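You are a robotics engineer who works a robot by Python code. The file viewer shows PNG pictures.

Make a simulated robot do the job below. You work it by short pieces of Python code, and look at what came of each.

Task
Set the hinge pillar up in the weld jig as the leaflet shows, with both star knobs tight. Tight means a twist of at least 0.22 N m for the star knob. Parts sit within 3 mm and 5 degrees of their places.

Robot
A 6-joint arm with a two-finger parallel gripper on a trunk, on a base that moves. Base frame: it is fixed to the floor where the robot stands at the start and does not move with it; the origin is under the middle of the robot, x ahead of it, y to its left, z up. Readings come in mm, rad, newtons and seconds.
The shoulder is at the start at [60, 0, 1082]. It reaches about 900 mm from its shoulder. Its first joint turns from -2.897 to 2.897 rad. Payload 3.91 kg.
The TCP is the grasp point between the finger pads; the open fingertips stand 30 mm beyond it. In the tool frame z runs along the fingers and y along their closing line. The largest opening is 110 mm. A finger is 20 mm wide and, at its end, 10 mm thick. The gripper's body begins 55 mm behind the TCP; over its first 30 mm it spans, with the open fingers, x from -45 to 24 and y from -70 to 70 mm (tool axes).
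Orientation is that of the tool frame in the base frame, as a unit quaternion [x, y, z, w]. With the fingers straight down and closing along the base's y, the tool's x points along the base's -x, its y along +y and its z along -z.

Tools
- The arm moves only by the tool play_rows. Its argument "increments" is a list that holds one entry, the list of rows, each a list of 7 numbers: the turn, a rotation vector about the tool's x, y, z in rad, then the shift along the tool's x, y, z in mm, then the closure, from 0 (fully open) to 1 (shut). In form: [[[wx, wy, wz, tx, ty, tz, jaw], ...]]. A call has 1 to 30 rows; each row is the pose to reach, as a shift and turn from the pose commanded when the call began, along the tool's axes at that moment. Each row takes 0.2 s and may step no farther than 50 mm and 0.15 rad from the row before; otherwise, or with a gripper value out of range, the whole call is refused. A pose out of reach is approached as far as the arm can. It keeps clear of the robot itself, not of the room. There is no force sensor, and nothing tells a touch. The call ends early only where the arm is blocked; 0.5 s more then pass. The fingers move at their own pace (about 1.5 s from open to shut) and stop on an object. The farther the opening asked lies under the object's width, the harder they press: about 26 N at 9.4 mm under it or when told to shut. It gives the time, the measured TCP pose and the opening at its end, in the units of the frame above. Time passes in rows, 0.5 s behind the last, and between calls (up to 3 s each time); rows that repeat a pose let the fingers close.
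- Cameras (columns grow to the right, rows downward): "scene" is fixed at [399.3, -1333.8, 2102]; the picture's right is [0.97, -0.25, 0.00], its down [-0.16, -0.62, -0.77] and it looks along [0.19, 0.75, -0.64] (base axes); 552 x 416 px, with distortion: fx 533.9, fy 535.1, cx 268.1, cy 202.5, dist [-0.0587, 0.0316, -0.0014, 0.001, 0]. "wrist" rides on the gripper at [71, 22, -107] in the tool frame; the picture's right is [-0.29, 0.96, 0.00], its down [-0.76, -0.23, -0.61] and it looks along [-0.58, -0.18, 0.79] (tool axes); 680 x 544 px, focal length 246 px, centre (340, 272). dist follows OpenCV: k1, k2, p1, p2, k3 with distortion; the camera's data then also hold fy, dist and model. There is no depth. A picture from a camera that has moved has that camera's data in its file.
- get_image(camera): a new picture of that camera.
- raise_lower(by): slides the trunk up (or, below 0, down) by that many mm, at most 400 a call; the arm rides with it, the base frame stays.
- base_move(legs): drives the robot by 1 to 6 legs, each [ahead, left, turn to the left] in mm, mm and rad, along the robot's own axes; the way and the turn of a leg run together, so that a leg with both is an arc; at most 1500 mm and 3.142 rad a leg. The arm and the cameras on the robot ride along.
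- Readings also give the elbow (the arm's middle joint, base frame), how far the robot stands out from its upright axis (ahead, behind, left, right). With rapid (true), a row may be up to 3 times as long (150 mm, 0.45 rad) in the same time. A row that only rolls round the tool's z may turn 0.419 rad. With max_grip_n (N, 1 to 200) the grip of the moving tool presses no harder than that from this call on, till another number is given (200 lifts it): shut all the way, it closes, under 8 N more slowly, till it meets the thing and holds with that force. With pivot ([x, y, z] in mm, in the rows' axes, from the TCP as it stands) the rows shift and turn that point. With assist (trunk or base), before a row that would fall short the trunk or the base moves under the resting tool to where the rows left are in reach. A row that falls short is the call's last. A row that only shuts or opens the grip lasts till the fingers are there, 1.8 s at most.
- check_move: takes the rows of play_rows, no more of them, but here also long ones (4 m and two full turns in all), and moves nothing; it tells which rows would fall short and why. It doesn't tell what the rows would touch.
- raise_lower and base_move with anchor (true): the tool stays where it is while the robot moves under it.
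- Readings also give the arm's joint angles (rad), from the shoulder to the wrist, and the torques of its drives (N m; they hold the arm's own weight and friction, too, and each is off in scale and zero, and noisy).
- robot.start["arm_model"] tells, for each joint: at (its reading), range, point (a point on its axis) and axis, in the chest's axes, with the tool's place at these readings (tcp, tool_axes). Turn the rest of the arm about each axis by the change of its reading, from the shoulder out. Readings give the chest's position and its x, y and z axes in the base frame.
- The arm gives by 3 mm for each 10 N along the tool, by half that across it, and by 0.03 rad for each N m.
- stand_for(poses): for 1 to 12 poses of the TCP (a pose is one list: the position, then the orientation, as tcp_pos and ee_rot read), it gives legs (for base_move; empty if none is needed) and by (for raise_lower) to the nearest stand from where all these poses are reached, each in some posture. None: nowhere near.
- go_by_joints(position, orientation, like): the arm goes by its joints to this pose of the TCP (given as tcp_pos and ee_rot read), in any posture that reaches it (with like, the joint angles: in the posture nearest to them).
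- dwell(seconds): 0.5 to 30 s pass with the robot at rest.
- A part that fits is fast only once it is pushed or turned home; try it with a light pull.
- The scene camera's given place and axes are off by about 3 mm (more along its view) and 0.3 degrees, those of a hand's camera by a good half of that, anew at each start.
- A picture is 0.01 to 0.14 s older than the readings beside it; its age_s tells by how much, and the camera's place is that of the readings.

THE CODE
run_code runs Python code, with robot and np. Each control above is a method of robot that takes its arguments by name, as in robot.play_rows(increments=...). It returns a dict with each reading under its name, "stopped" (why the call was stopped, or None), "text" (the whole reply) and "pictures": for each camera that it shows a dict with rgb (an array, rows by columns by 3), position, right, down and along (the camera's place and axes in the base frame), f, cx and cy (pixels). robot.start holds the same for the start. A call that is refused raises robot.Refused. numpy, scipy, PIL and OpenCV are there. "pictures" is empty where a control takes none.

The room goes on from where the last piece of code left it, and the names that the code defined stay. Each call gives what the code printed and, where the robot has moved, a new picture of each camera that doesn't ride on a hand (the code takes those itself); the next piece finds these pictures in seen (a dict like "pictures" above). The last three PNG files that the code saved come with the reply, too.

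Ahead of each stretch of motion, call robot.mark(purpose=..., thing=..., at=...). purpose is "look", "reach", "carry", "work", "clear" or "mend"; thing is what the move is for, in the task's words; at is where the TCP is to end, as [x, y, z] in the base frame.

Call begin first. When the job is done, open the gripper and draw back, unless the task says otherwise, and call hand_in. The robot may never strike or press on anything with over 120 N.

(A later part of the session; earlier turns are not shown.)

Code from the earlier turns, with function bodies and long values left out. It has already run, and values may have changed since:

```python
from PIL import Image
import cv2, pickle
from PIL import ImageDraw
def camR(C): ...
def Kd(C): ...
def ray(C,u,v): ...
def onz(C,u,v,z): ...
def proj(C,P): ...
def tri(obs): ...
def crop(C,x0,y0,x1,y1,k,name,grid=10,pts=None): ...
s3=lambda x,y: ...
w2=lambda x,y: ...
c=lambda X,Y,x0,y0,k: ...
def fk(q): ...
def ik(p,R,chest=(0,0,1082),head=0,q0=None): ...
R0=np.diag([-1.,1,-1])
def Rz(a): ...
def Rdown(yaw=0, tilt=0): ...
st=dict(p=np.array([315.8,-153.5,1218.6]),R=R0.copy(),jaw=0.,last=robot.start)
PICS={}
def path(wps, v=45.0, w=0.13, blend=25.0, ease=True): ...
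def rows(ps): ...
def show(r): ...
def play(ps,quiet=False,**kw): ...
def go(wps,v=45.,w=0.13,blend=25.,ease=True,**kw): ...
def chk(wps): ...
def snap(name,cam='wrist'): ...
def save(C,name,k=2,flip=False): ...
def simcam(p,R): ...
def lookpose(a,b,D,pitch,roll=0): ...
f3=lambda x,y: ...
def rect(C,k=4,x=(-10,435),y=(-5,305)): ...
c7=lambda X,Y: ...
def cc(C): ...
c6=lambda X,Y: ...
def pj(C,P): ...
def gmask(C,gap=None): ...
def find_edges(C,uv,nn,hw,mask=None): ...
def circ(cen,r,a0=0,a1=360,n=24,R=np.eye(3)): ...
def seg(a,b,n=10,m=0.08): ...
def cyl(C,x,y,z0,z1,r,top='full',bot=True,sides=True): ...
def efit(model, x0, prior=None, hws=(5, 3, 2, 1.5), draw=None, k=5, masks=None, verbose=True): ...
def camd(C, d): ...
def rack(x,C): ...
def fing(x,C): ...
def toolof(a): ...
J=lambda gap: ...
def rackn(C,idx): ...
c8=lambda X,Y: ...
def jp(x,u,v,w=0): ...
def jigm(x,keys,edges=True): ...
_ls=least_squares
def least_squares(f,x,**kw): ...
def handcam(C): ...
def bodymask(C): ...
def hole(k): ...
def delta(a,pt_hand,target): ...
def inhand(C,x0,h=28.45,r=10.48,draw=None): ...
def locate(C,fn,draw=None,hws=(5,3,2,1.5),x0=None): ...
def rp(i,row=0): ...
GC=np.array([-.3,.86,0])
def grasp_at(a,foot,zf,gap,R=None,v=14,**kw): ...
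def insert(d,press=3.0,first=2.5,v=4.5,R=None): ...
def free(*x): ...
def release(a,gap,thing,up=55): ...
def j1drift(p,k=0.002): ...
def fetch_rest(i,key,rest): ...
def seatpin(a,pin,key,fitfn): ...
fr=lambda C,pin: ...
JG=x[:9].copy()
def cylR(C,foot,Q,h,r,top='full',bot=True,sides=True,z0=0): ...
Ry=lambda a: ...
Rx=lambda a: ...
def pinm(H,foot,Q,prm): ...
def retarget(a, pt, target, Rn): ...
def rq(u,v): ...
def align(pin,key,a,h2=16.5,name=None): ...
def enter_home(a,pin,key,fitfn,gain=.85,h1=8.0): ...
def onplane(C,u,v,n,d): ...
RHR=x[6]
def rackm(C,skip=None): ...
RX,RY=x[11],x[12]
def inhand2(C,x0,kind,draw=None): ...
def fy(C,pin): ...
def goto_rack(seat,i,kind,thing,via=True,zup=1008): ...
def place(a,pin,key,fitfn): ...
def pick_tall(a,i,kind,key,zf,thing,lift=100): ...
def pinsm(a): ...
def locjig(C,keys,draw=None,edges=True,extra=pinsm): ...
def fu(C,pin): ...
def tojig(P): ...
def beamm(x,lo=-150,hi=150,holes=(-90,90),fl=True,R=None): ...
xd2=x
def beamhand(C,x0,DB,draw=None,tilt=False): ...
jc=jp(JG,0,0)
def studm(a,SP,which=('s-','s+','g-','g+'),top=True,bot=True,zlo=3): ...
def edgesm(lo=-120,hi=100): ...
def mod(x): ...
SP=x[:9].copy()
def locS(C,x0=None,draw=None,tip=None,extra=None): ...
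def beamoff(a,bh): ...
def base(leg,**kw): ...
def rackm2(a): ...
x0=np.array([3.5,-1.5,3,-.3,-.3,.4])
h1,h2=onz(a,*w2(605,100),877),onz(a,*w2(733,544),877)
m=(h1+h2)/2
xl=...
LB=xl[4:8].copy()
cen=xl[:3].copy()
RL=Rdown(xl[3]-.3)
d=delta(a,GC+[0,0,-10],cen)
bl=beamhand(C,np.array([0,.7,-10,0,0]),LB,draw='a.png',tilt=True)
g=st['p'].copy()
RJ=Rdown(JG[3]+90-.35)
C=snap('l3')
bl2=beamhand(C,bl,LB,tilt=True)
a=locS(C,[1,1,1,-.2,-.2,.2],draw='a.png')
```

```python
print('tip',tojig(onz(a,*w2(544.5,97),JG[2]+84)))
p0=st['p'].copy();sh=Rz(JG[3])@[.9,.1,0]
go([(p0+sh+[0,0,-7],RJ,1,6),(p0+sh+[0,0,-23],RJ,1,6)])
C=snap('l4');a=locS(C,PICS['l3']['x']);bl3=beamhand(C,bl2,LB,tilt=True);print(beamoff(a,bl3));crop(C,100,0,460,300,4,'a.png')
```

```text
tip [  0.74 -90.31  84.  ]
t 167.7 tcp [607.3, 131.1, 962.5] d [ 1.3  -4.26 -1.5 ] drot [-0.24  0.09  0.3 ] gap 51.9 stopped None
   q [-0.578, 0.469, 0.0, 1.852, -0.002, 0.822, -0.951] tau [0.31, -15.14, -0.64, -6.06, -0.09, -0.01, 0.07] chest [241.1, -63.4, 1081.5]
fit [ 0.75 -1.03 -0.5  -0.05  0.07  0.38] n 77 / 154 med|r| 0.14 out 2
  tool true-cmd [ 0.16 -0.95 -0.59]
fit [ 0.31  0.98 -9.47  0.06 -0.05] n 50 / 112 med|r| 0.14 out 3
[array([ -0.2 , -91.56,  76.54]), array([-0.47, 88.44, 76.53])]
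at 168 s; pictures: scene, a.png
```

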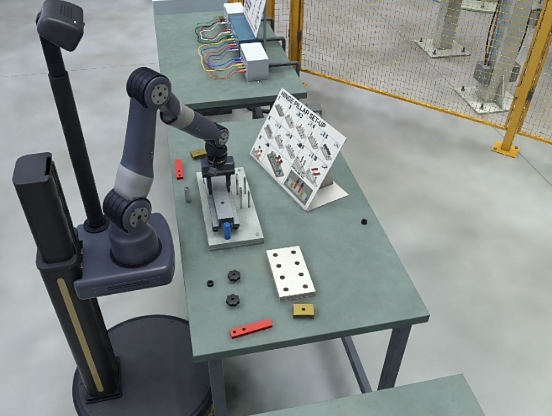

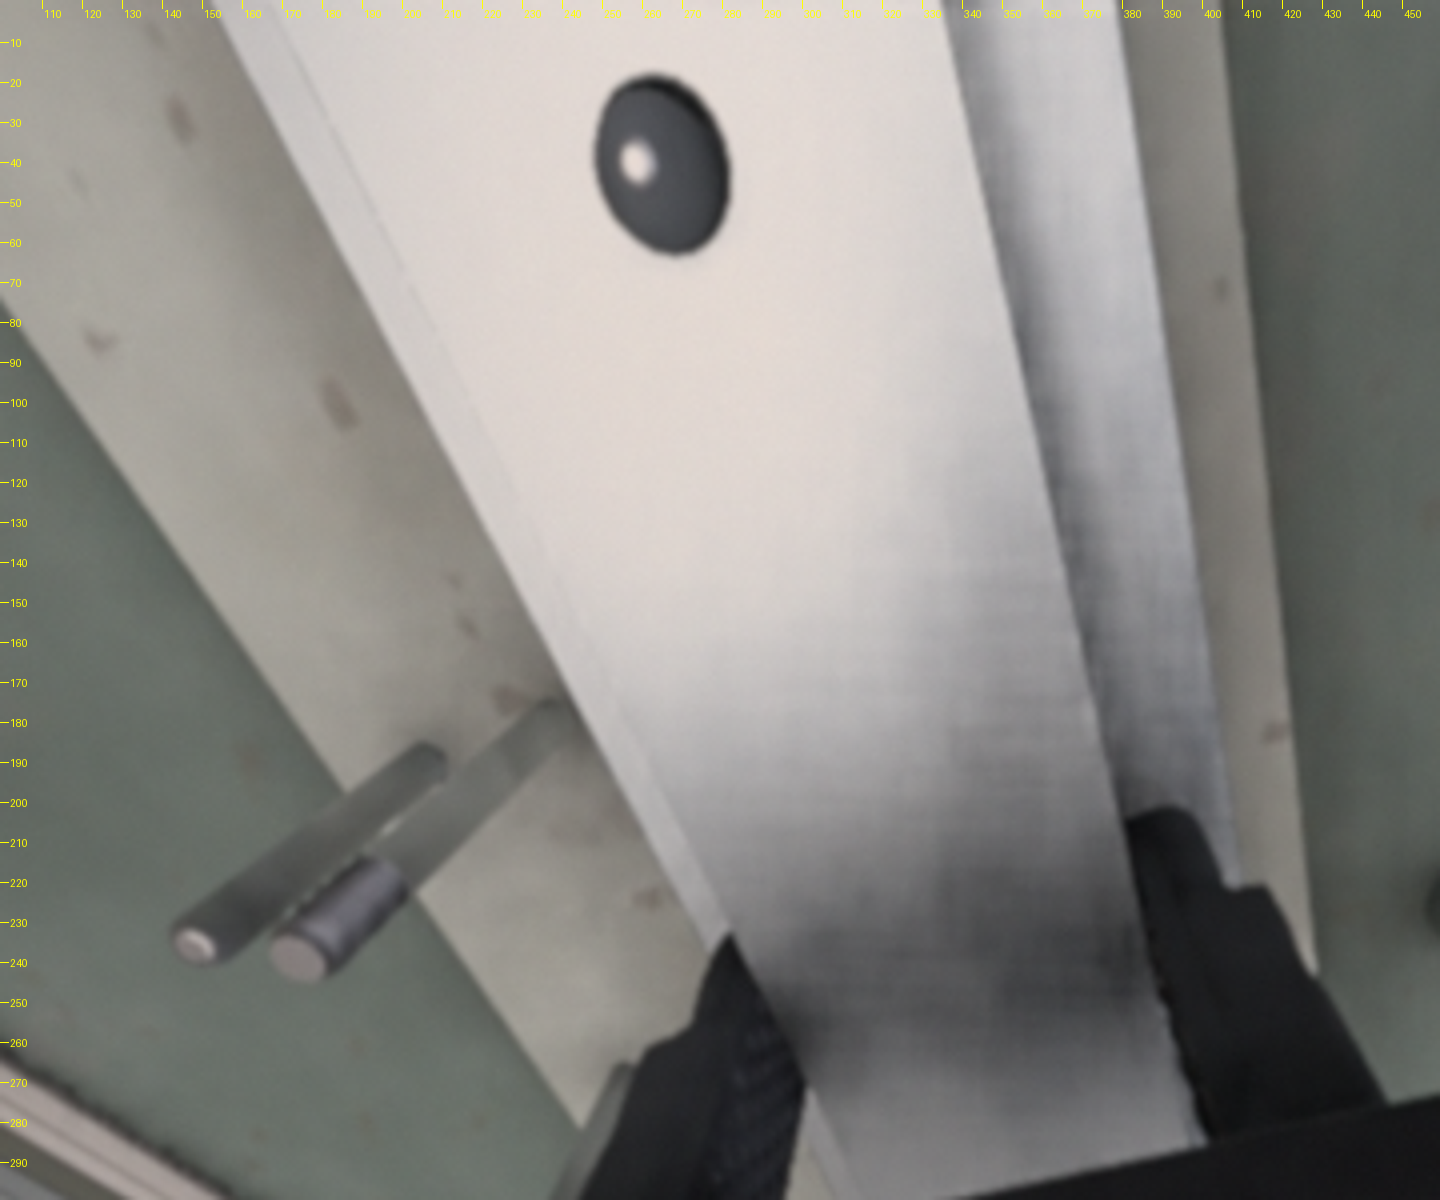

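```python
p0=st['p'].copy();sh=Rz(JG[3])@[.2,.8,0]
go([(p0+sh+[0,0,-4],RJ,1,5),(p0+sh+[0,0,-18],RJ,1,5)])
C=snap('l5');a=locS(C,PICS['l4']['x']+[0,0,1.5,0,0,0]);bl3=beamhand(C,bl2,LB,tilt=True);print(beamoff(a,bl3));save(C,'w.png')
crop(snap('sl5','scene'),180,140,280,260,8,'a.png')
```

```text
t 168.8 tcp [608.9, 133.4, 950.7] d [ 2.66 -2.75  4.7 ] drot [-0.25 -0.07  0.3 ] gap 51.9 stopped None
   q [-0.579, 0.504, 0.0, 1.857, -0.005, 0.78, -0.948] tau [0.36, -9.75, -0.64, -2.31, -0.2, 0.05, 0.13] chest [240.8, -63.6, 1081.8]
fit [-2.72 -1.08  1.96 -0.08 -1.26  0.36] n 72 / 154 med|r| 0.19 out 6
  tool true-cmd [-0.81 -1.05  2.45]
fit [ 0.55  0.91 -9.59 -0.03  0.18] n 51 / 112 med|r| 0.14 out 2
[array([ -0.86, -90.66,  61.74]), array([-0.77, 89.34, 61.15])]
at 169 s; pictures: scene, w.png, a.png
```

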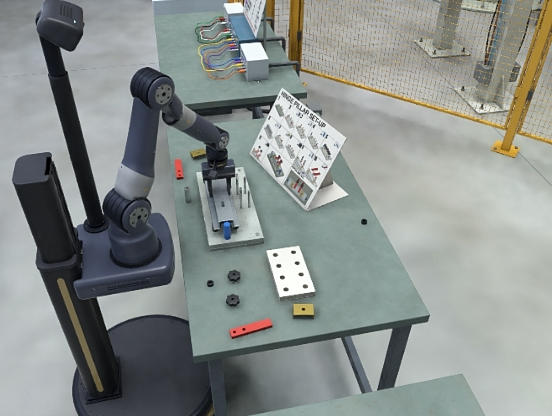

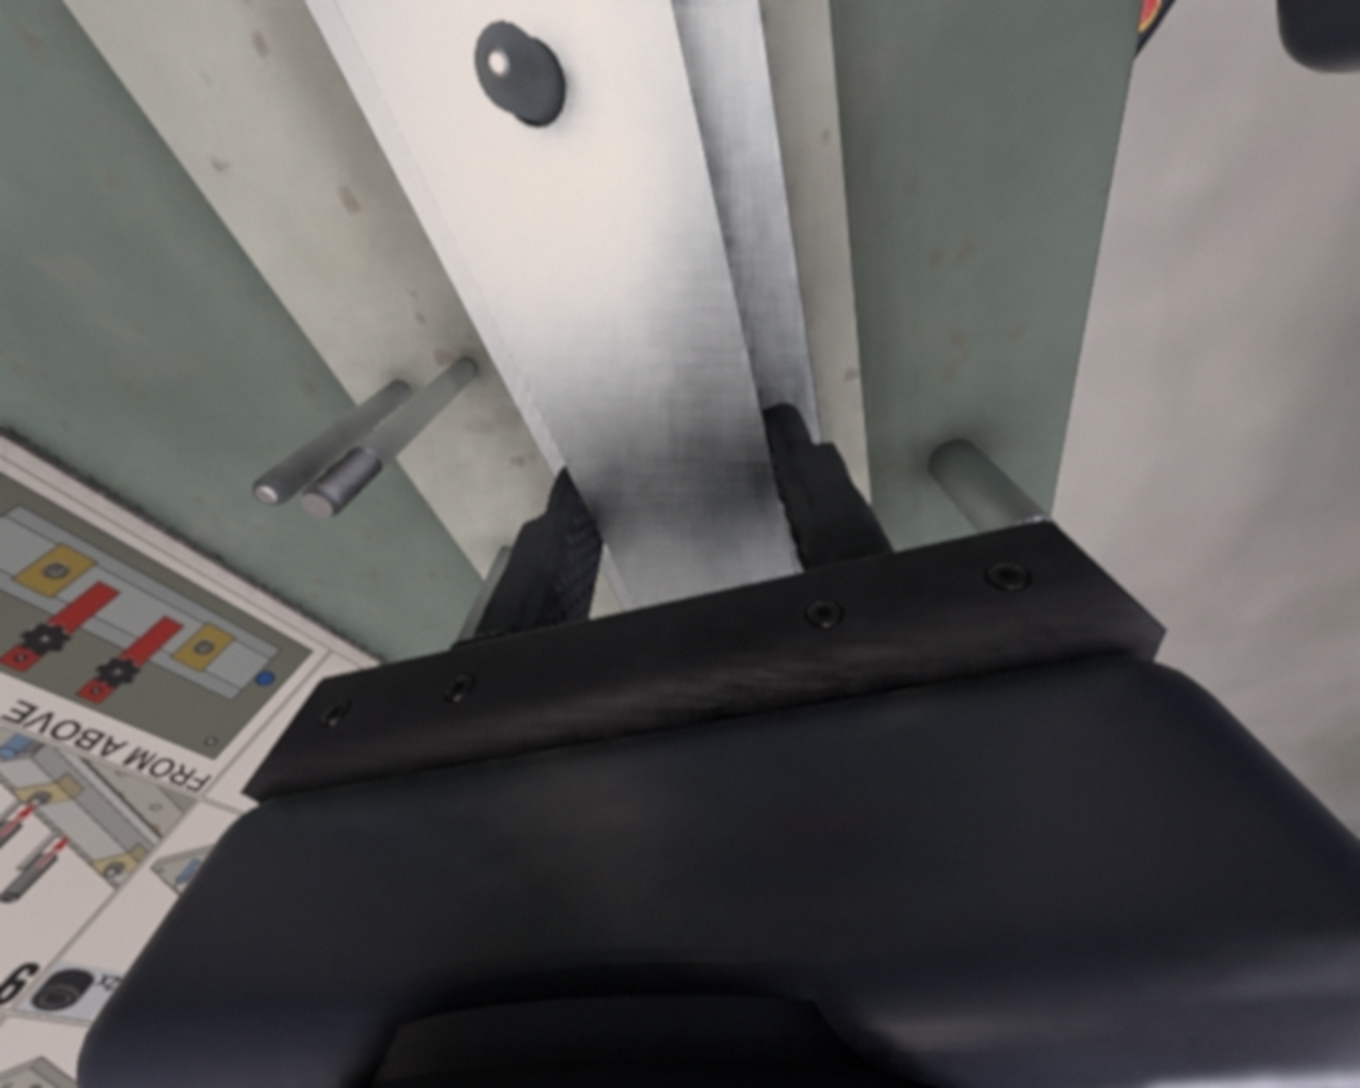

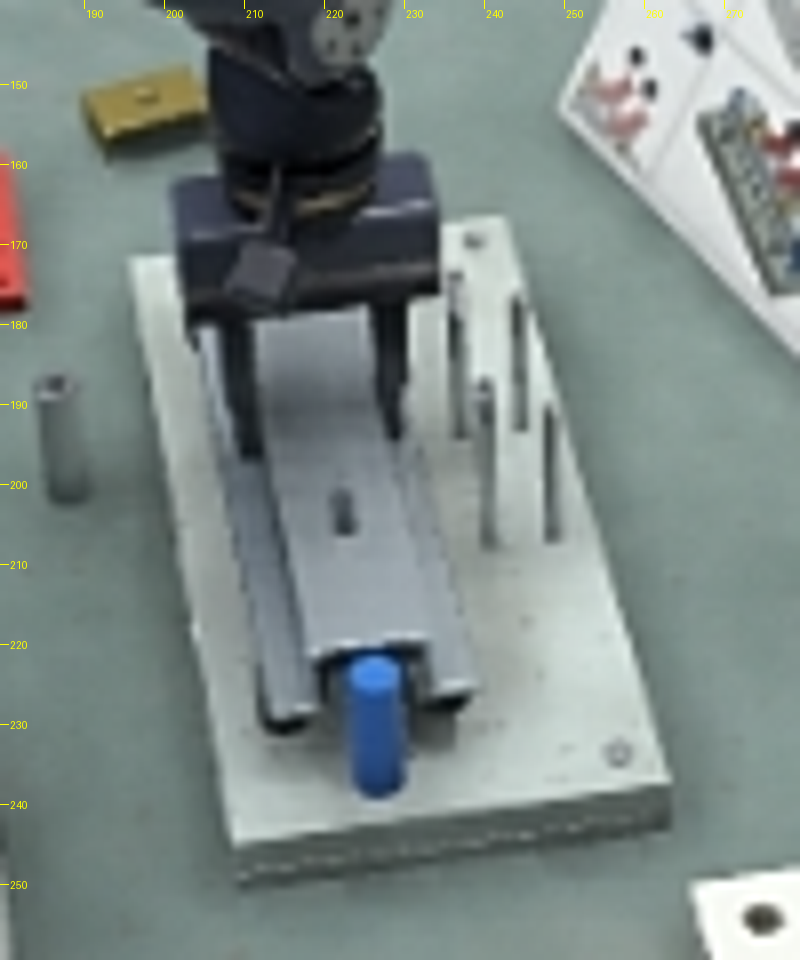

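```python
td1=camd(cc(PICS['d1']),xd2[8:14]+[0,.5,2.5,0,0,0]);td2=camd(cc(PICS['d2']),xd2[14:20]+[0,.5,2.5,0,0,0])
print([onz(td1,*w2(*uv),867) for uv in[(189,47),(133,122),(281,274),(338,213),(237,173)]],onz(td1,*w2(357,215),851.3))
print(tri([(td1,*w2(281,274)),(td2,*w2(87,311))]),tri([(td1,*w2(338,213)),(td2,*w2(154,230))]),tri([(td1,*w2(357,215)),(td2,*w2(206,224))]))
t22=PICS['r22']['true'];print([onz(t22,*w2(*uv),867.5) for uv in[(286,357),(383,345),(437,480),(354,485),(367,422)]],onz(t22,*w2(402,338),851.3),onz(t22,*w2(452,461),851.3))
crop(t22,130,155,240,255,10,'a.png');crop(td1,55,10,195,150,8,'b.png')
```

```text
[array([547.9 , 506.94, 867.  ]), array([555.63, 468.95, 867.  ]), array([613.57, 480.89, 867.  ]), array([604.14, 520.74, 867.  ]), array([580.31, 492.78, 867.  ])] [605.37 519.15 851.3 ]
(array([613.46, 482.2 , 868.7 ]), [0.41, 0.64]) (array([605.44, 523.74, 872.58]), [0.9, 1.45]) (array([604.26, 515.59, 844.53]), [0.41, 0.62])
[array([ 722.54, -396.62,  867.5 ]), array([ 731.23, -357.69,  867.5 ]), array([ 788.53, -374.55,  867.5 ]), array([ 778.21, -412.5 ,  867.5 ]), array([ 754.93, -385.36,  867.5 ])] [ 732.67 -358.77  851.3 ] [ 787.85 -373.    851.3 ]
at 169 s; pictures: a.png, b.png
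```

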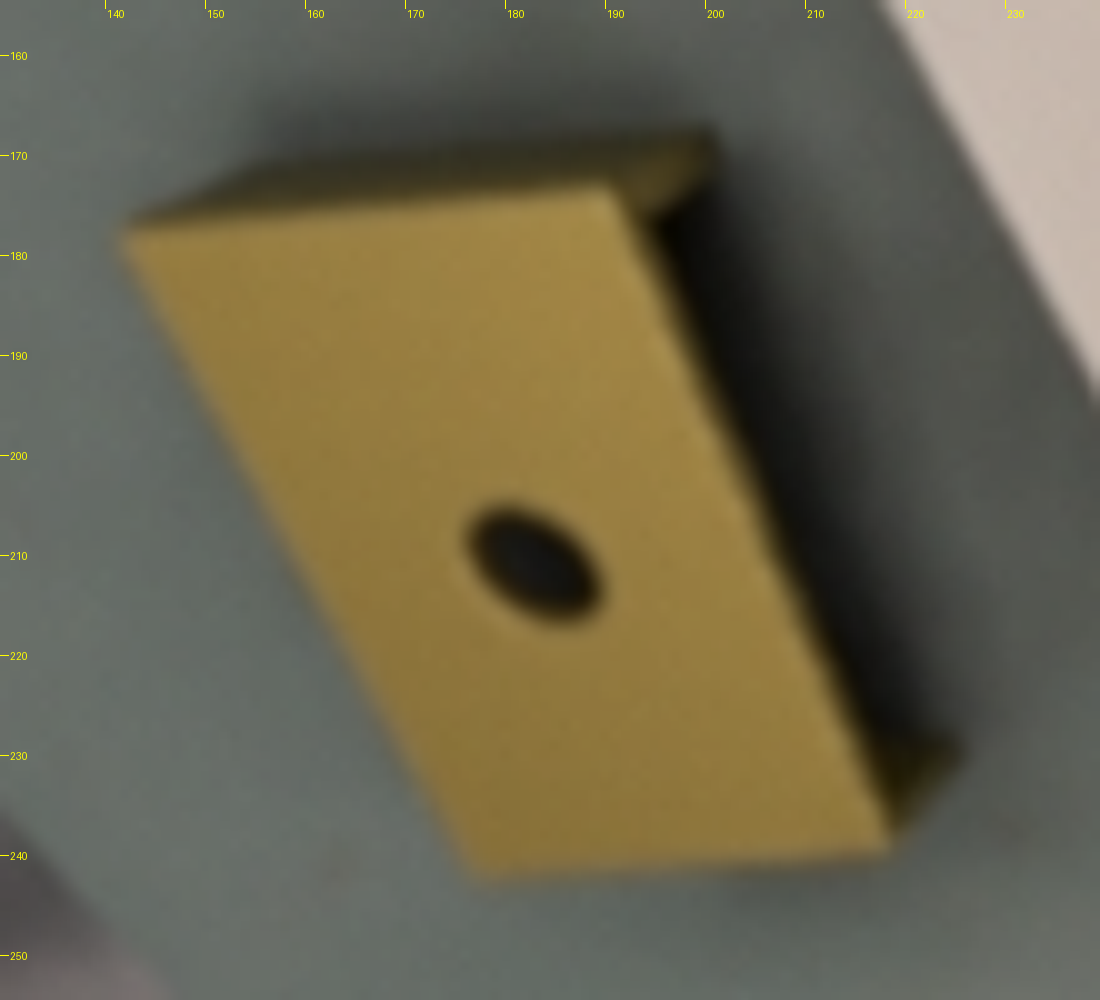

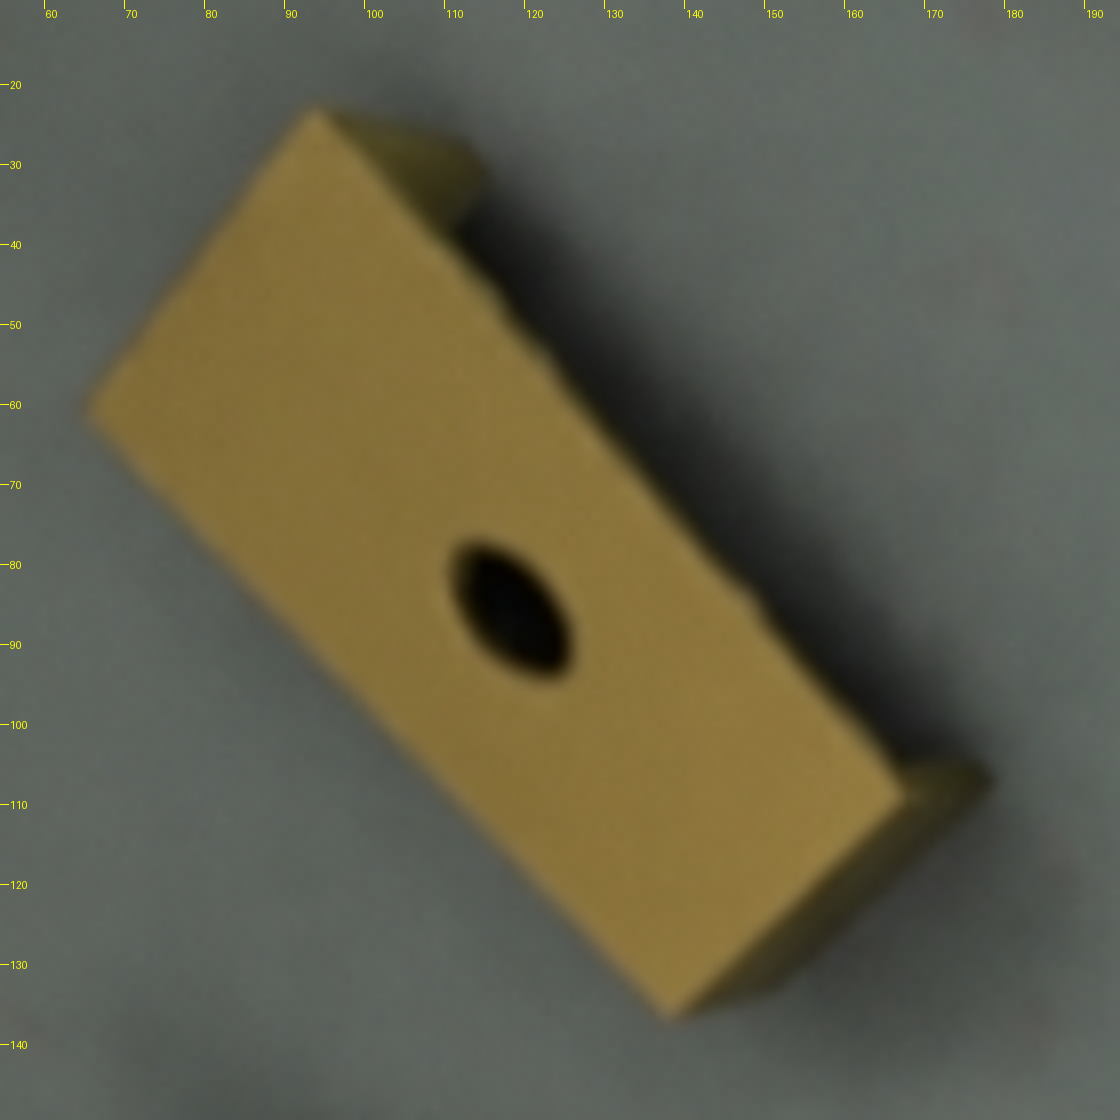

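```python
seat=st['p']+[0,0,3.8]
robot.mark(purpose='clear',thing='light outer channel',at=(seat+[0,0,65]).tolist())
play([(seat,RJ,1.),(seat,RJ,J(66))],quiet=True)
robot.mark(purpose='reach',thing='hinge bracket',at=[580,494,886])
Ry1=Rdown(102.3)
go([(seat+[0,0,65],RJ,J(68),25),((590,380,1010),Rdown(97),J(74)),((580,494,975),Ry1,J(74),35),((580,494,925),Ry1,J(74),20)],blend=22)
C=snap('y1a');c0=camd(cc(C),np.zeros(6))
def brm(x,BD,R=None):
    cen=np.array(x[:3]);Q=Rz(x[3]) if R is None else R;hl,hw,r=BD[:3];P=lambda u,v,w=0:cen+Q@[u,v,w]
    cs=[P(-hl,-hw),P(hl,-hw),P(hl,hw),P(-hl,hw)]
    return [circ(cen,r,n=16,R=Q)]+[seg(cs[i],cs[(i+1)%4],12) for i in range(4)]
x=efit(lambda x:[(c0,brm(x,x[4:]))],[580.3,494,868.5,12.5,29.3,20,5.6],lambda x:(x[5]-20)*5,draw='a.png',k=7,hws=(6,4,2,1.5));save(C,'w.png')
```

```text
t 173.0 tcp [580.1, 489.9, 923.2] d [ 0.1 -4.1 -1.8] drot [-0.38 -0.29  0.29] gap 73.8 stopped None
   q [-1.115, 1.112, 0.0, 0.801, -0.007, 1.23, -0.681] tau [0.32, -24.39, -0.66, -5.76, -0.02, -0.1, 0.01] chest [241.9, -62.0, 1081.4]
fit [582.7  493.73 871.51  11.1   29.19  20.     5.2 ] n 64 / 64 med|r| 0.07 out 0
at 173 s; pictures: scene, a.png, w.png
```

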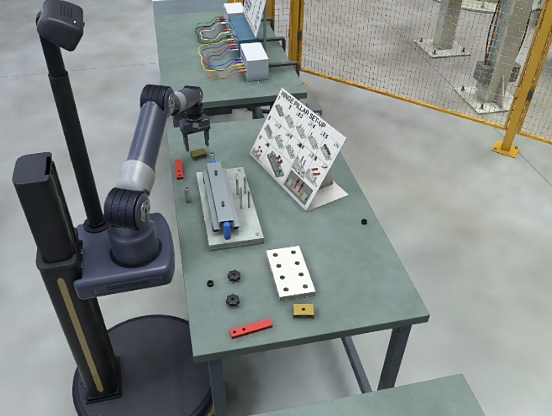

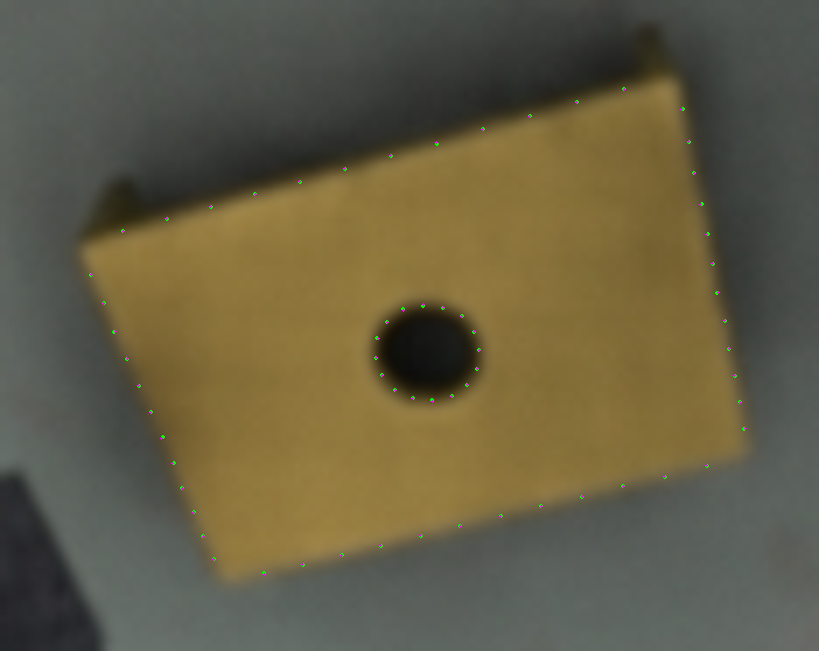

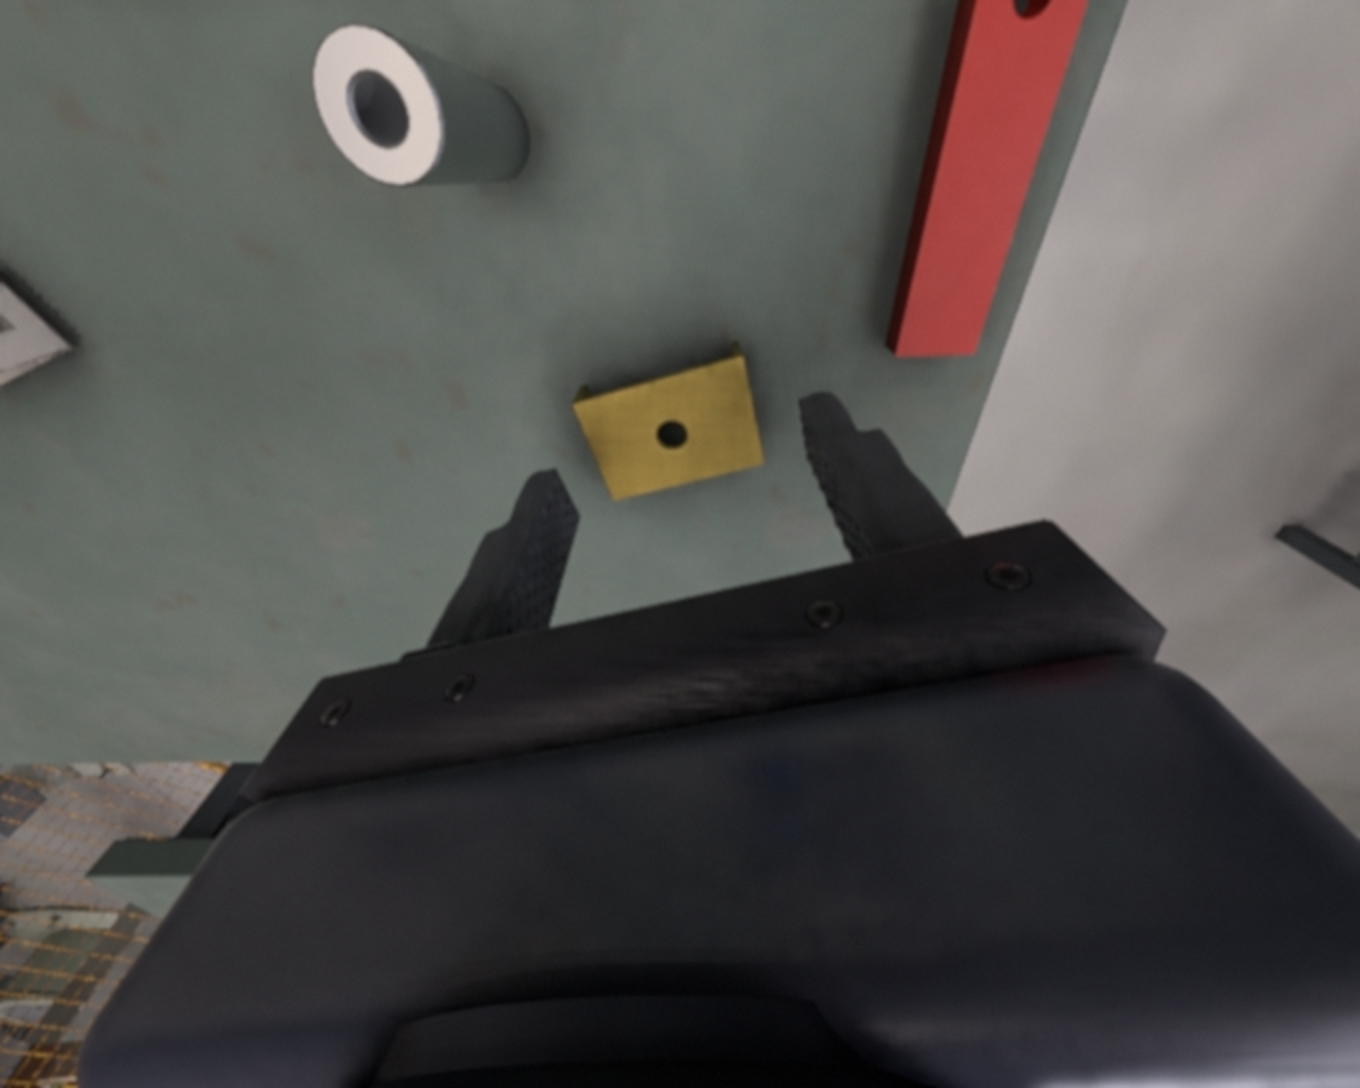

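```python
BD=x[4:].copy()
Ry1=Rdown(x[3]+90)
grasp_at(c0,x[:3],17,72,R=Ry1)
def brhand(C,x0,draw=None):
    H=handcam(C)
    def m(x):
        L=brm(x,BD);return [(H,[L[0],L[2],L[4]])]
    return efit(m,x0,lambda x:(x[2]-x0[2])*2,masks=[bodymask(H)],draw=draw,k=6,hws=(4,2,1.5))
C=snap('y1b');bk=brhand(C,np.array([-.3,.8,-17,-90]),draw='b.png')
assert 55<st['last']['finger_gap']<61
g=st['p'].copy();t=hole('m+1')+[0,1,84+10+17]
robot.mark(purpose='carry',thing='hinge bracket',at=(hole('m+1')+[0,0,81]).tolist())
go([(g+[0,0,30],Ry1,1,20),(g+[0,-20,115],Ry1,1,35),(t+[0,15,30],RJ,1),(t,RJ,1,14)],blend=25)
C=snap('y1c');bk=brhand(C,bk);save(C,'w.png')
```

```text
t 175.2 tcp [583.3, 490.8, 886.4] d [-0.17 -3.41 -2.11] drot [-0.56 -0.14  0.19] gap 58.7 stopped None
   q [-1.108, 1.173, 0.0, 0.798, -0.007, 1.175, -0.665] tau [0.21, -24.84, -0.61, -5.86, -0.04, -0.05, 0.03] chest [241.9, -62.0, 1081.4]
fit [ -0.42   1.04 -16.96 -89.68] n 19 / 40 med|r| 0.18 out 0
t 178.2 tcp [611.6, 223.6, 988.9] d [ 1.75 -3.6   0.5 ] drot [-0.32  0.01  0.38] gap 58.7 stopped None
   q [-0.757, 0.545, 0.0, 1.627, -0.005, 0.974, -0.771] tau [0.2, -15.61, -0.63, -5.31, -0.04, -0.01, 0.01] chest [240.8, -63.2, 1082.8]
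fit [ -1.24   1.09 -16.95 -90.35] n 19 / 40 med|r| 0.22 out 0
at 178 s; pictures: scene, b.png, w.png
```

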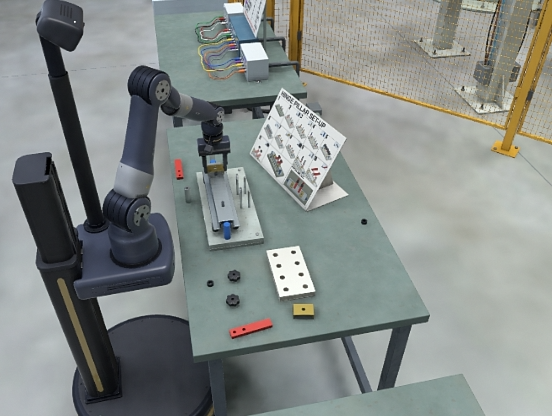

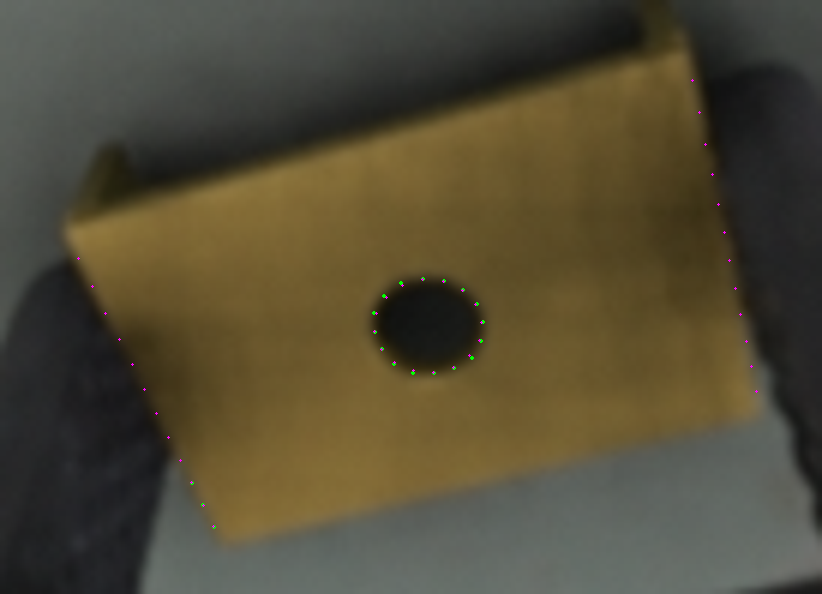

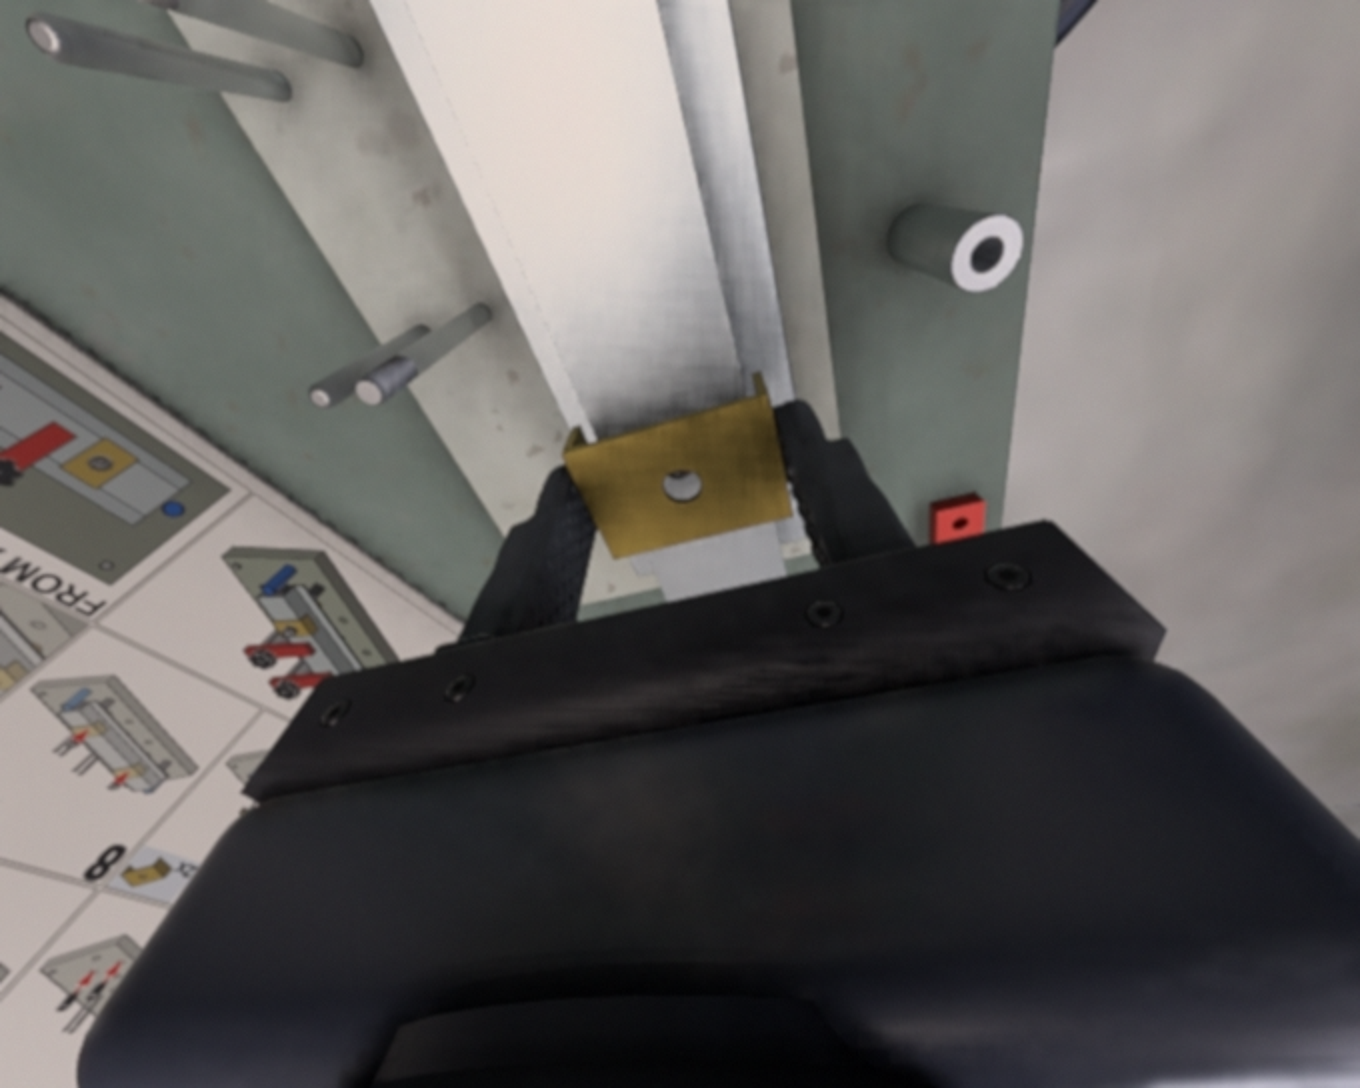

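```python
def efit(model,x0,prior=None,hws=(5,3,2,1.5),draw=None,k=5,masks=None,verbose=True,vis=None):
    x=np.array(x0,float)
    def ev(x):
        return [(C,np.vstack([a for a,_ in L]),np.vstack([b for _,b in L])) for C,L in model(x)]
    for hw in hws:
        D=[]
        for j,(C,P,T) in enumerate(ev(x)):
            uv=pj(C,P);t=pj(C,P+.1*T)-uv;t/=np.linalg.norm(t,axis=1)[:,None]+1e-12;nn=np.c_[-t[:,1],t[:,0]]
            E,wt=find_edges(C,uv,nn,hw,gmask(C) if masks is None else masks[j])
            wt=wt*((P-C['position'])@C['along']>20)
            if vis is not None: wt=wt*vis(C,P)
            D.append((E,nn,wt))
        def res(x,pr=True):
            r=[((pj(C,P)-E)*nn).sum(1)*wt for (C,P,T),(E,nn,wt) in zip(ev(x),D)]
            if prior is not None and pr:r.append(np.atleast_1d(prior(x)))
            return np.concatenate(r)
        sol=_ls(res,x,loss='soft_l1' if hw>2 else 'cauchy',f_scale=.4);x=sol.x
    wt=np.concatenate([d[2] for d in D]);rr=res(x,False)[wt>.3]/wt[wt>.3]
    if verbose:print('fit',x,'n',len(rr),'/',len(wt),'med|r| %.2f'%np.median(abs(rr)),'out',(abs(rr)>1).sum())
    if draw:
        ims=[]
        for (C,P,T),(E,nn,wt) in zip(ev(x),D):
            uv=pj(C,P);u2=uv[wt>.05] if vis is not None else uv
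            lo=np.clip(u2.min(0)-12,0,[670,534]).astype(int);hi=np.clip(u2.max(0)+12,10,[680,544]).astype(int)
            kk=int(max(1,min(k,1400//(hi[0]-lo[0]))))
            im=Image.fromarray(C['rgb']).crop((*lo,*hi));im=im.resize((im.width*kk,im.height*kk),Image.BICUBIC);d=ImageDraw.Draw(im)
            for p_,e_,w_ in zip((uv-lo+.5)*kk,(E-lo+.5)*kk,wt):
                if w_>.05:d.ellipse([*(e_-1.5),*(e_+1.5)],fill=(0,255,0))
                if w_>.05 or vis is None:d.ellipse([*(p_-1),*(p_+1)],fill=(255,0,255))
            ims.append(im)
        if sum(i.width for i in ims)<1600:
            o=Image.new('RGB',(sum(i.width for i in ims),max(i.height for i in ims)));X=0
            for i in ims:o.paste(i,(X,0));X+=i.width
        else:
            o=Image.new('RGB',(max(i.width for i in ims),sum(i.height for i in ims)));X=0
            for i in ims:o.paste(i,(0,X));X+=i.height
        o.save(draw)
    return x
BM=dict(hw=25.8,fw=43.7,top=61.3,fl=32.3,hl=165.,u0=0.,v0=0.)
OB=[((-43.7,-165,28.5),(43.7,165,32)),((-25.6,-165,32),(25.6,165,61))]   # boxes, jig frame
OC=[(0,s*180,0,59.3,10.4) for s in(-1,1)]+[(0,s*90,60,82,4.6) for s in(-1,1)]+[(70,s*40,0,91,3.5) for s in(-1,1)]+[(98,s*40,0,71,3.4) for s in(-1,1)]
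EXTRA=[]   # functions cam -> features of parts already placed
def jvis(C,P):
    Q=Rz(JG[3]);p=(P-JG[:3])@Q;o=(C['position']-JG[:3])@Q;d=o-p;d/=np.linalg.norm(d,axis=1)[:,None]
    S_=p[:,None,:]+np.arange(2.5,130,1.2)[None,:,None]*d[:,None,:];hid=np.zeros(len(P),bool)
    for lo,hi in OB: hid|=((S_>np.array(lo)+.3)&(S_<np.array(hi)-.3)).all(-1).any(-1)
    for u,v,z0,z1,r in OC: hid|=((np.hypot(S_[...,0]-u,S_[...,1]-v)<r-.2)&(S_[...,2]>z0)&(S_[...,2]<z1)).any(-1)
    return ~hid
STUDS=['s-','s+','g-','g+']
def jall(a,B=None):
    B=BM if B is None else B;P=lambda u,v,w:jp(JG,u,v,w)
    cs=[P(JG[6],-205,0),P(JG[6],205,0),P(118,205,0),P(118,-205,0)]
    L=[seg(cs[i],cs[(i+1)%4],(50,20)[i%2],.02) for i in range(4)]
    for s in(-1,1):
        L.append(seg(P(B['u0']+s*B['fw'],-165,B['fl']),P(B['u0']+s*B['fw'],165,B['fl']),36,.02))
        L.append(seg(P(B['u0']+s*B['hw'],-165,B['top']),P(B['u0']+s*B['hw'],165,B['top']),36,.02))
        L.append(seg(P(-25,B['v0']+s*B['hl'],B['top']),P(25,B['v0']+s*B['hl'],B['top']),8))
        h=P(0,s*180,0);L+=cyl(a,h[0],h[1],h[2],h[2]+59.5,10.65,top='far')
    L+=studm(a,SP,STUDS)
    for f in EXTRA:L+=f(a)
    return L
def hmask(C,pts=None):
    m=gmask(C)
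    if pts is not None:
        H=simcam(np.zeros(3),R0);cv2.fillConvexPoly(m,cv2.convexHull(pj(H,np.array(pts,float)).round().astype(np.int32)),1)
    return m
def boxpts(c,hx,hy,z0,z1): return [(c[0]+a*hx,c[1]+b*hy,z) for a in(-1,1) for b in(-1,1) for z in(z0,z1)]
OFF=np.array([.3,-.3,0,-.1,0,.3])
def locJ(C,held=None,draw=None,x0=None,hws=(4,3,2,1.5)):
    c0=cc(C);x0=OFF.copy() if x0 is None else np.array(x0,float);dz=C['rd']['tcp_pos'][2]-C['cmd'][0][2]
    if abs(dz)>2.5:x0[2]=dz
    def mod(x):
        a=camd(c0,x);return [(a,jall(a))]
    x=efit(mod,x0,lambda x:(x-x0)/np.array([3,3,2,.2,.2,.3])*.3,draw=draw,k=3,hws=hws,masks=[hmask(C,held)],vis=jvis)
    a=camd(c0,x);C['true']=a;C['x']=x;p,R=toolof(a);print('  tool true-cmd',p-C['cmd'][0]);return a
held=boxpts((0,.8),22,31,-36,-15)
c0=cc(C)
def mod(x):
    a=camd(c0,x[:6]);B=dict(BM,hw=x[6],fw=x[7],u0=x[8],hl=x[9]);return [(a,jall(a,B))]
x=efit(mod,[*OFF,25.8,43.7,0,165],lambda x:np.r_[(x[:6]-OFF)/np.array([3,3,2,.2,.2,.3])*.3,(x[9]-165)*.1],draw='a.png',k=3,hws=(4,3,2,1.5),masks=[hmask(C,held)],vis=jvis)
a=camd(c0,x[:6]);print(tojig(toolof(a)[0]+toolof(a)[1]@R0.T@[-.5,1.0,-17]))
crop(C,320,225,360,260,24,'b.png',pts=pj(a,jp(JG,0,90,84)))
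```

```text
fit [  0.36  -0.38   0.54  -0.36  -0.12   0.44  26.2   44.3    1.29 165.  ] n 188 / 540 med|r| 0.18 out 5
[-0.91 89.53 94.16]
at 178 s; pictures: a.png, b.png
```

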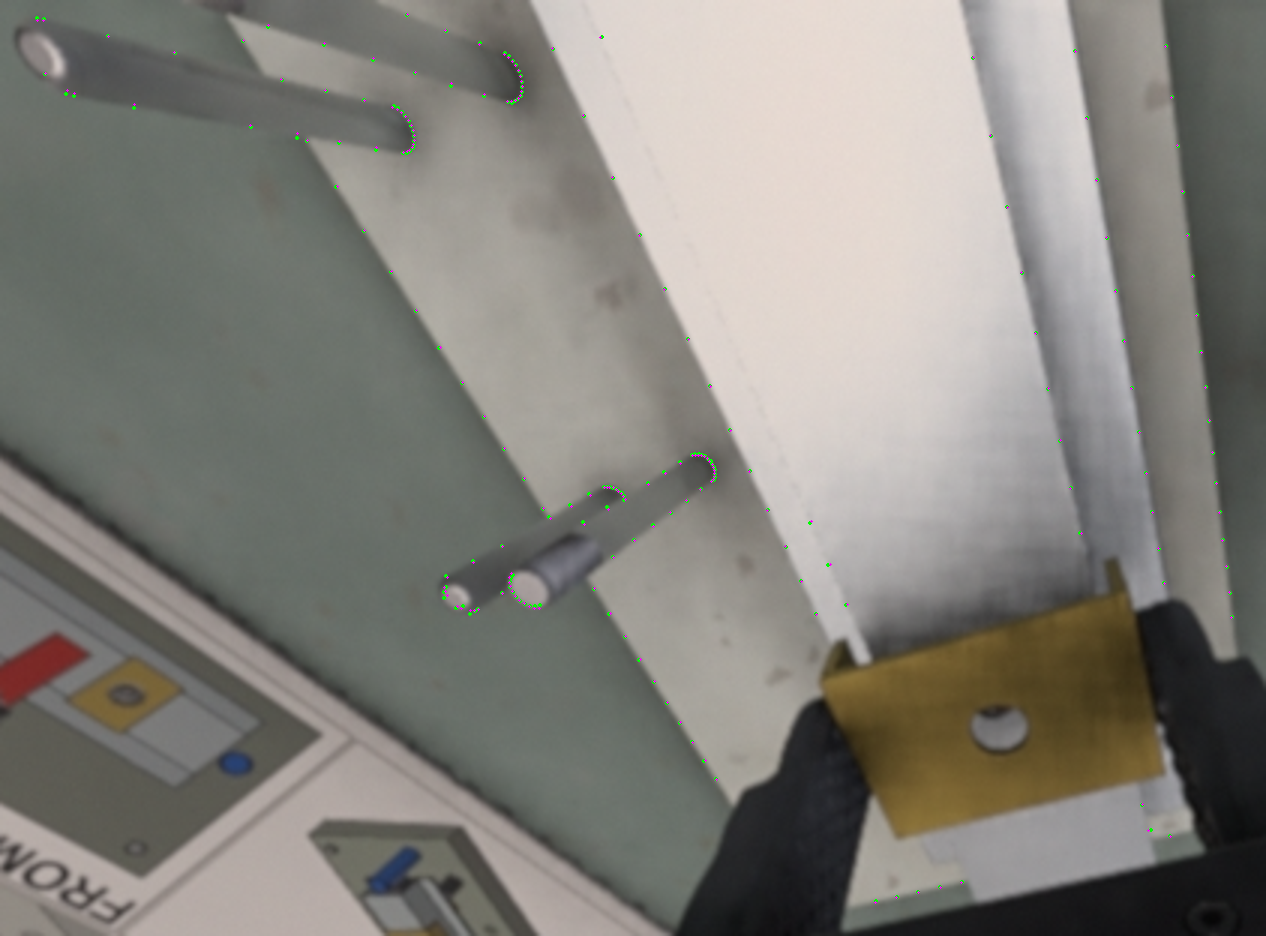

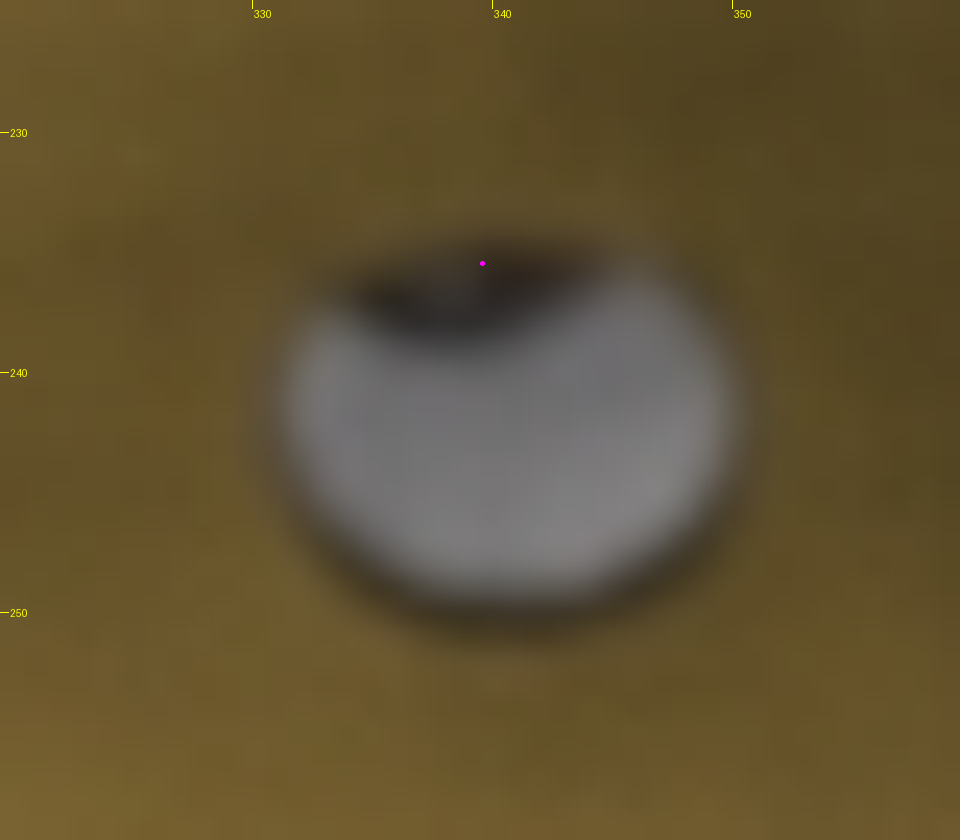

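```python
BM.update(hw=26.2,fw=44.3,u0=1.2);OFF=x[:6].copy()
bk=np.array([-.5,1.0,-17.])
def handpt(a,pt):
    p,R=toolof(a);return tojig(p+R@R0.T@np.array(pt))
def mv(dj,zs,R=None):
    R=st['R'] if R is None else R
    p0=st['p'].copy();sh=Rz(JG[3])@[dj[0],dj[1],0]
    return play([(p0+sh+[0,0,-z],R,st['jaw']) for z in zs])
mv([1.8,.5],(2,6,10,14))
C=snap('y1d');a=locJ(C,held);print(handpt(a,bk));crop(C,260,170,420,300,9,'b.png',pts=pj(a,jp(JG,0.9,90,84)))
```

```text
t 179.4 tcp [613.6, 223.7, 973.9] d [ 1.93 -3.91 -0.5 ] drot [-0.32  0.01  0.38] gap 58.7 stopped None
   q [-0.756, 0.574, 0.0, 1.632, -0.005, 0.939, -0.773] tau [0.06, -14.91, -0.66, -5.05, 0.01, -0.26, 0.04] chest [240.8, -63.3, 1082.8]
fit [ 0.47  0.33  0.09 -0.53 -0.1   0.45] n 169 / 540 med|r| 0.17 out 5
  tool true-cmd [ 0.12 -0.46 -0.51]
[ 0.93 90.39 79.5 ]
at 179 s; pictures: scene, b.png
```

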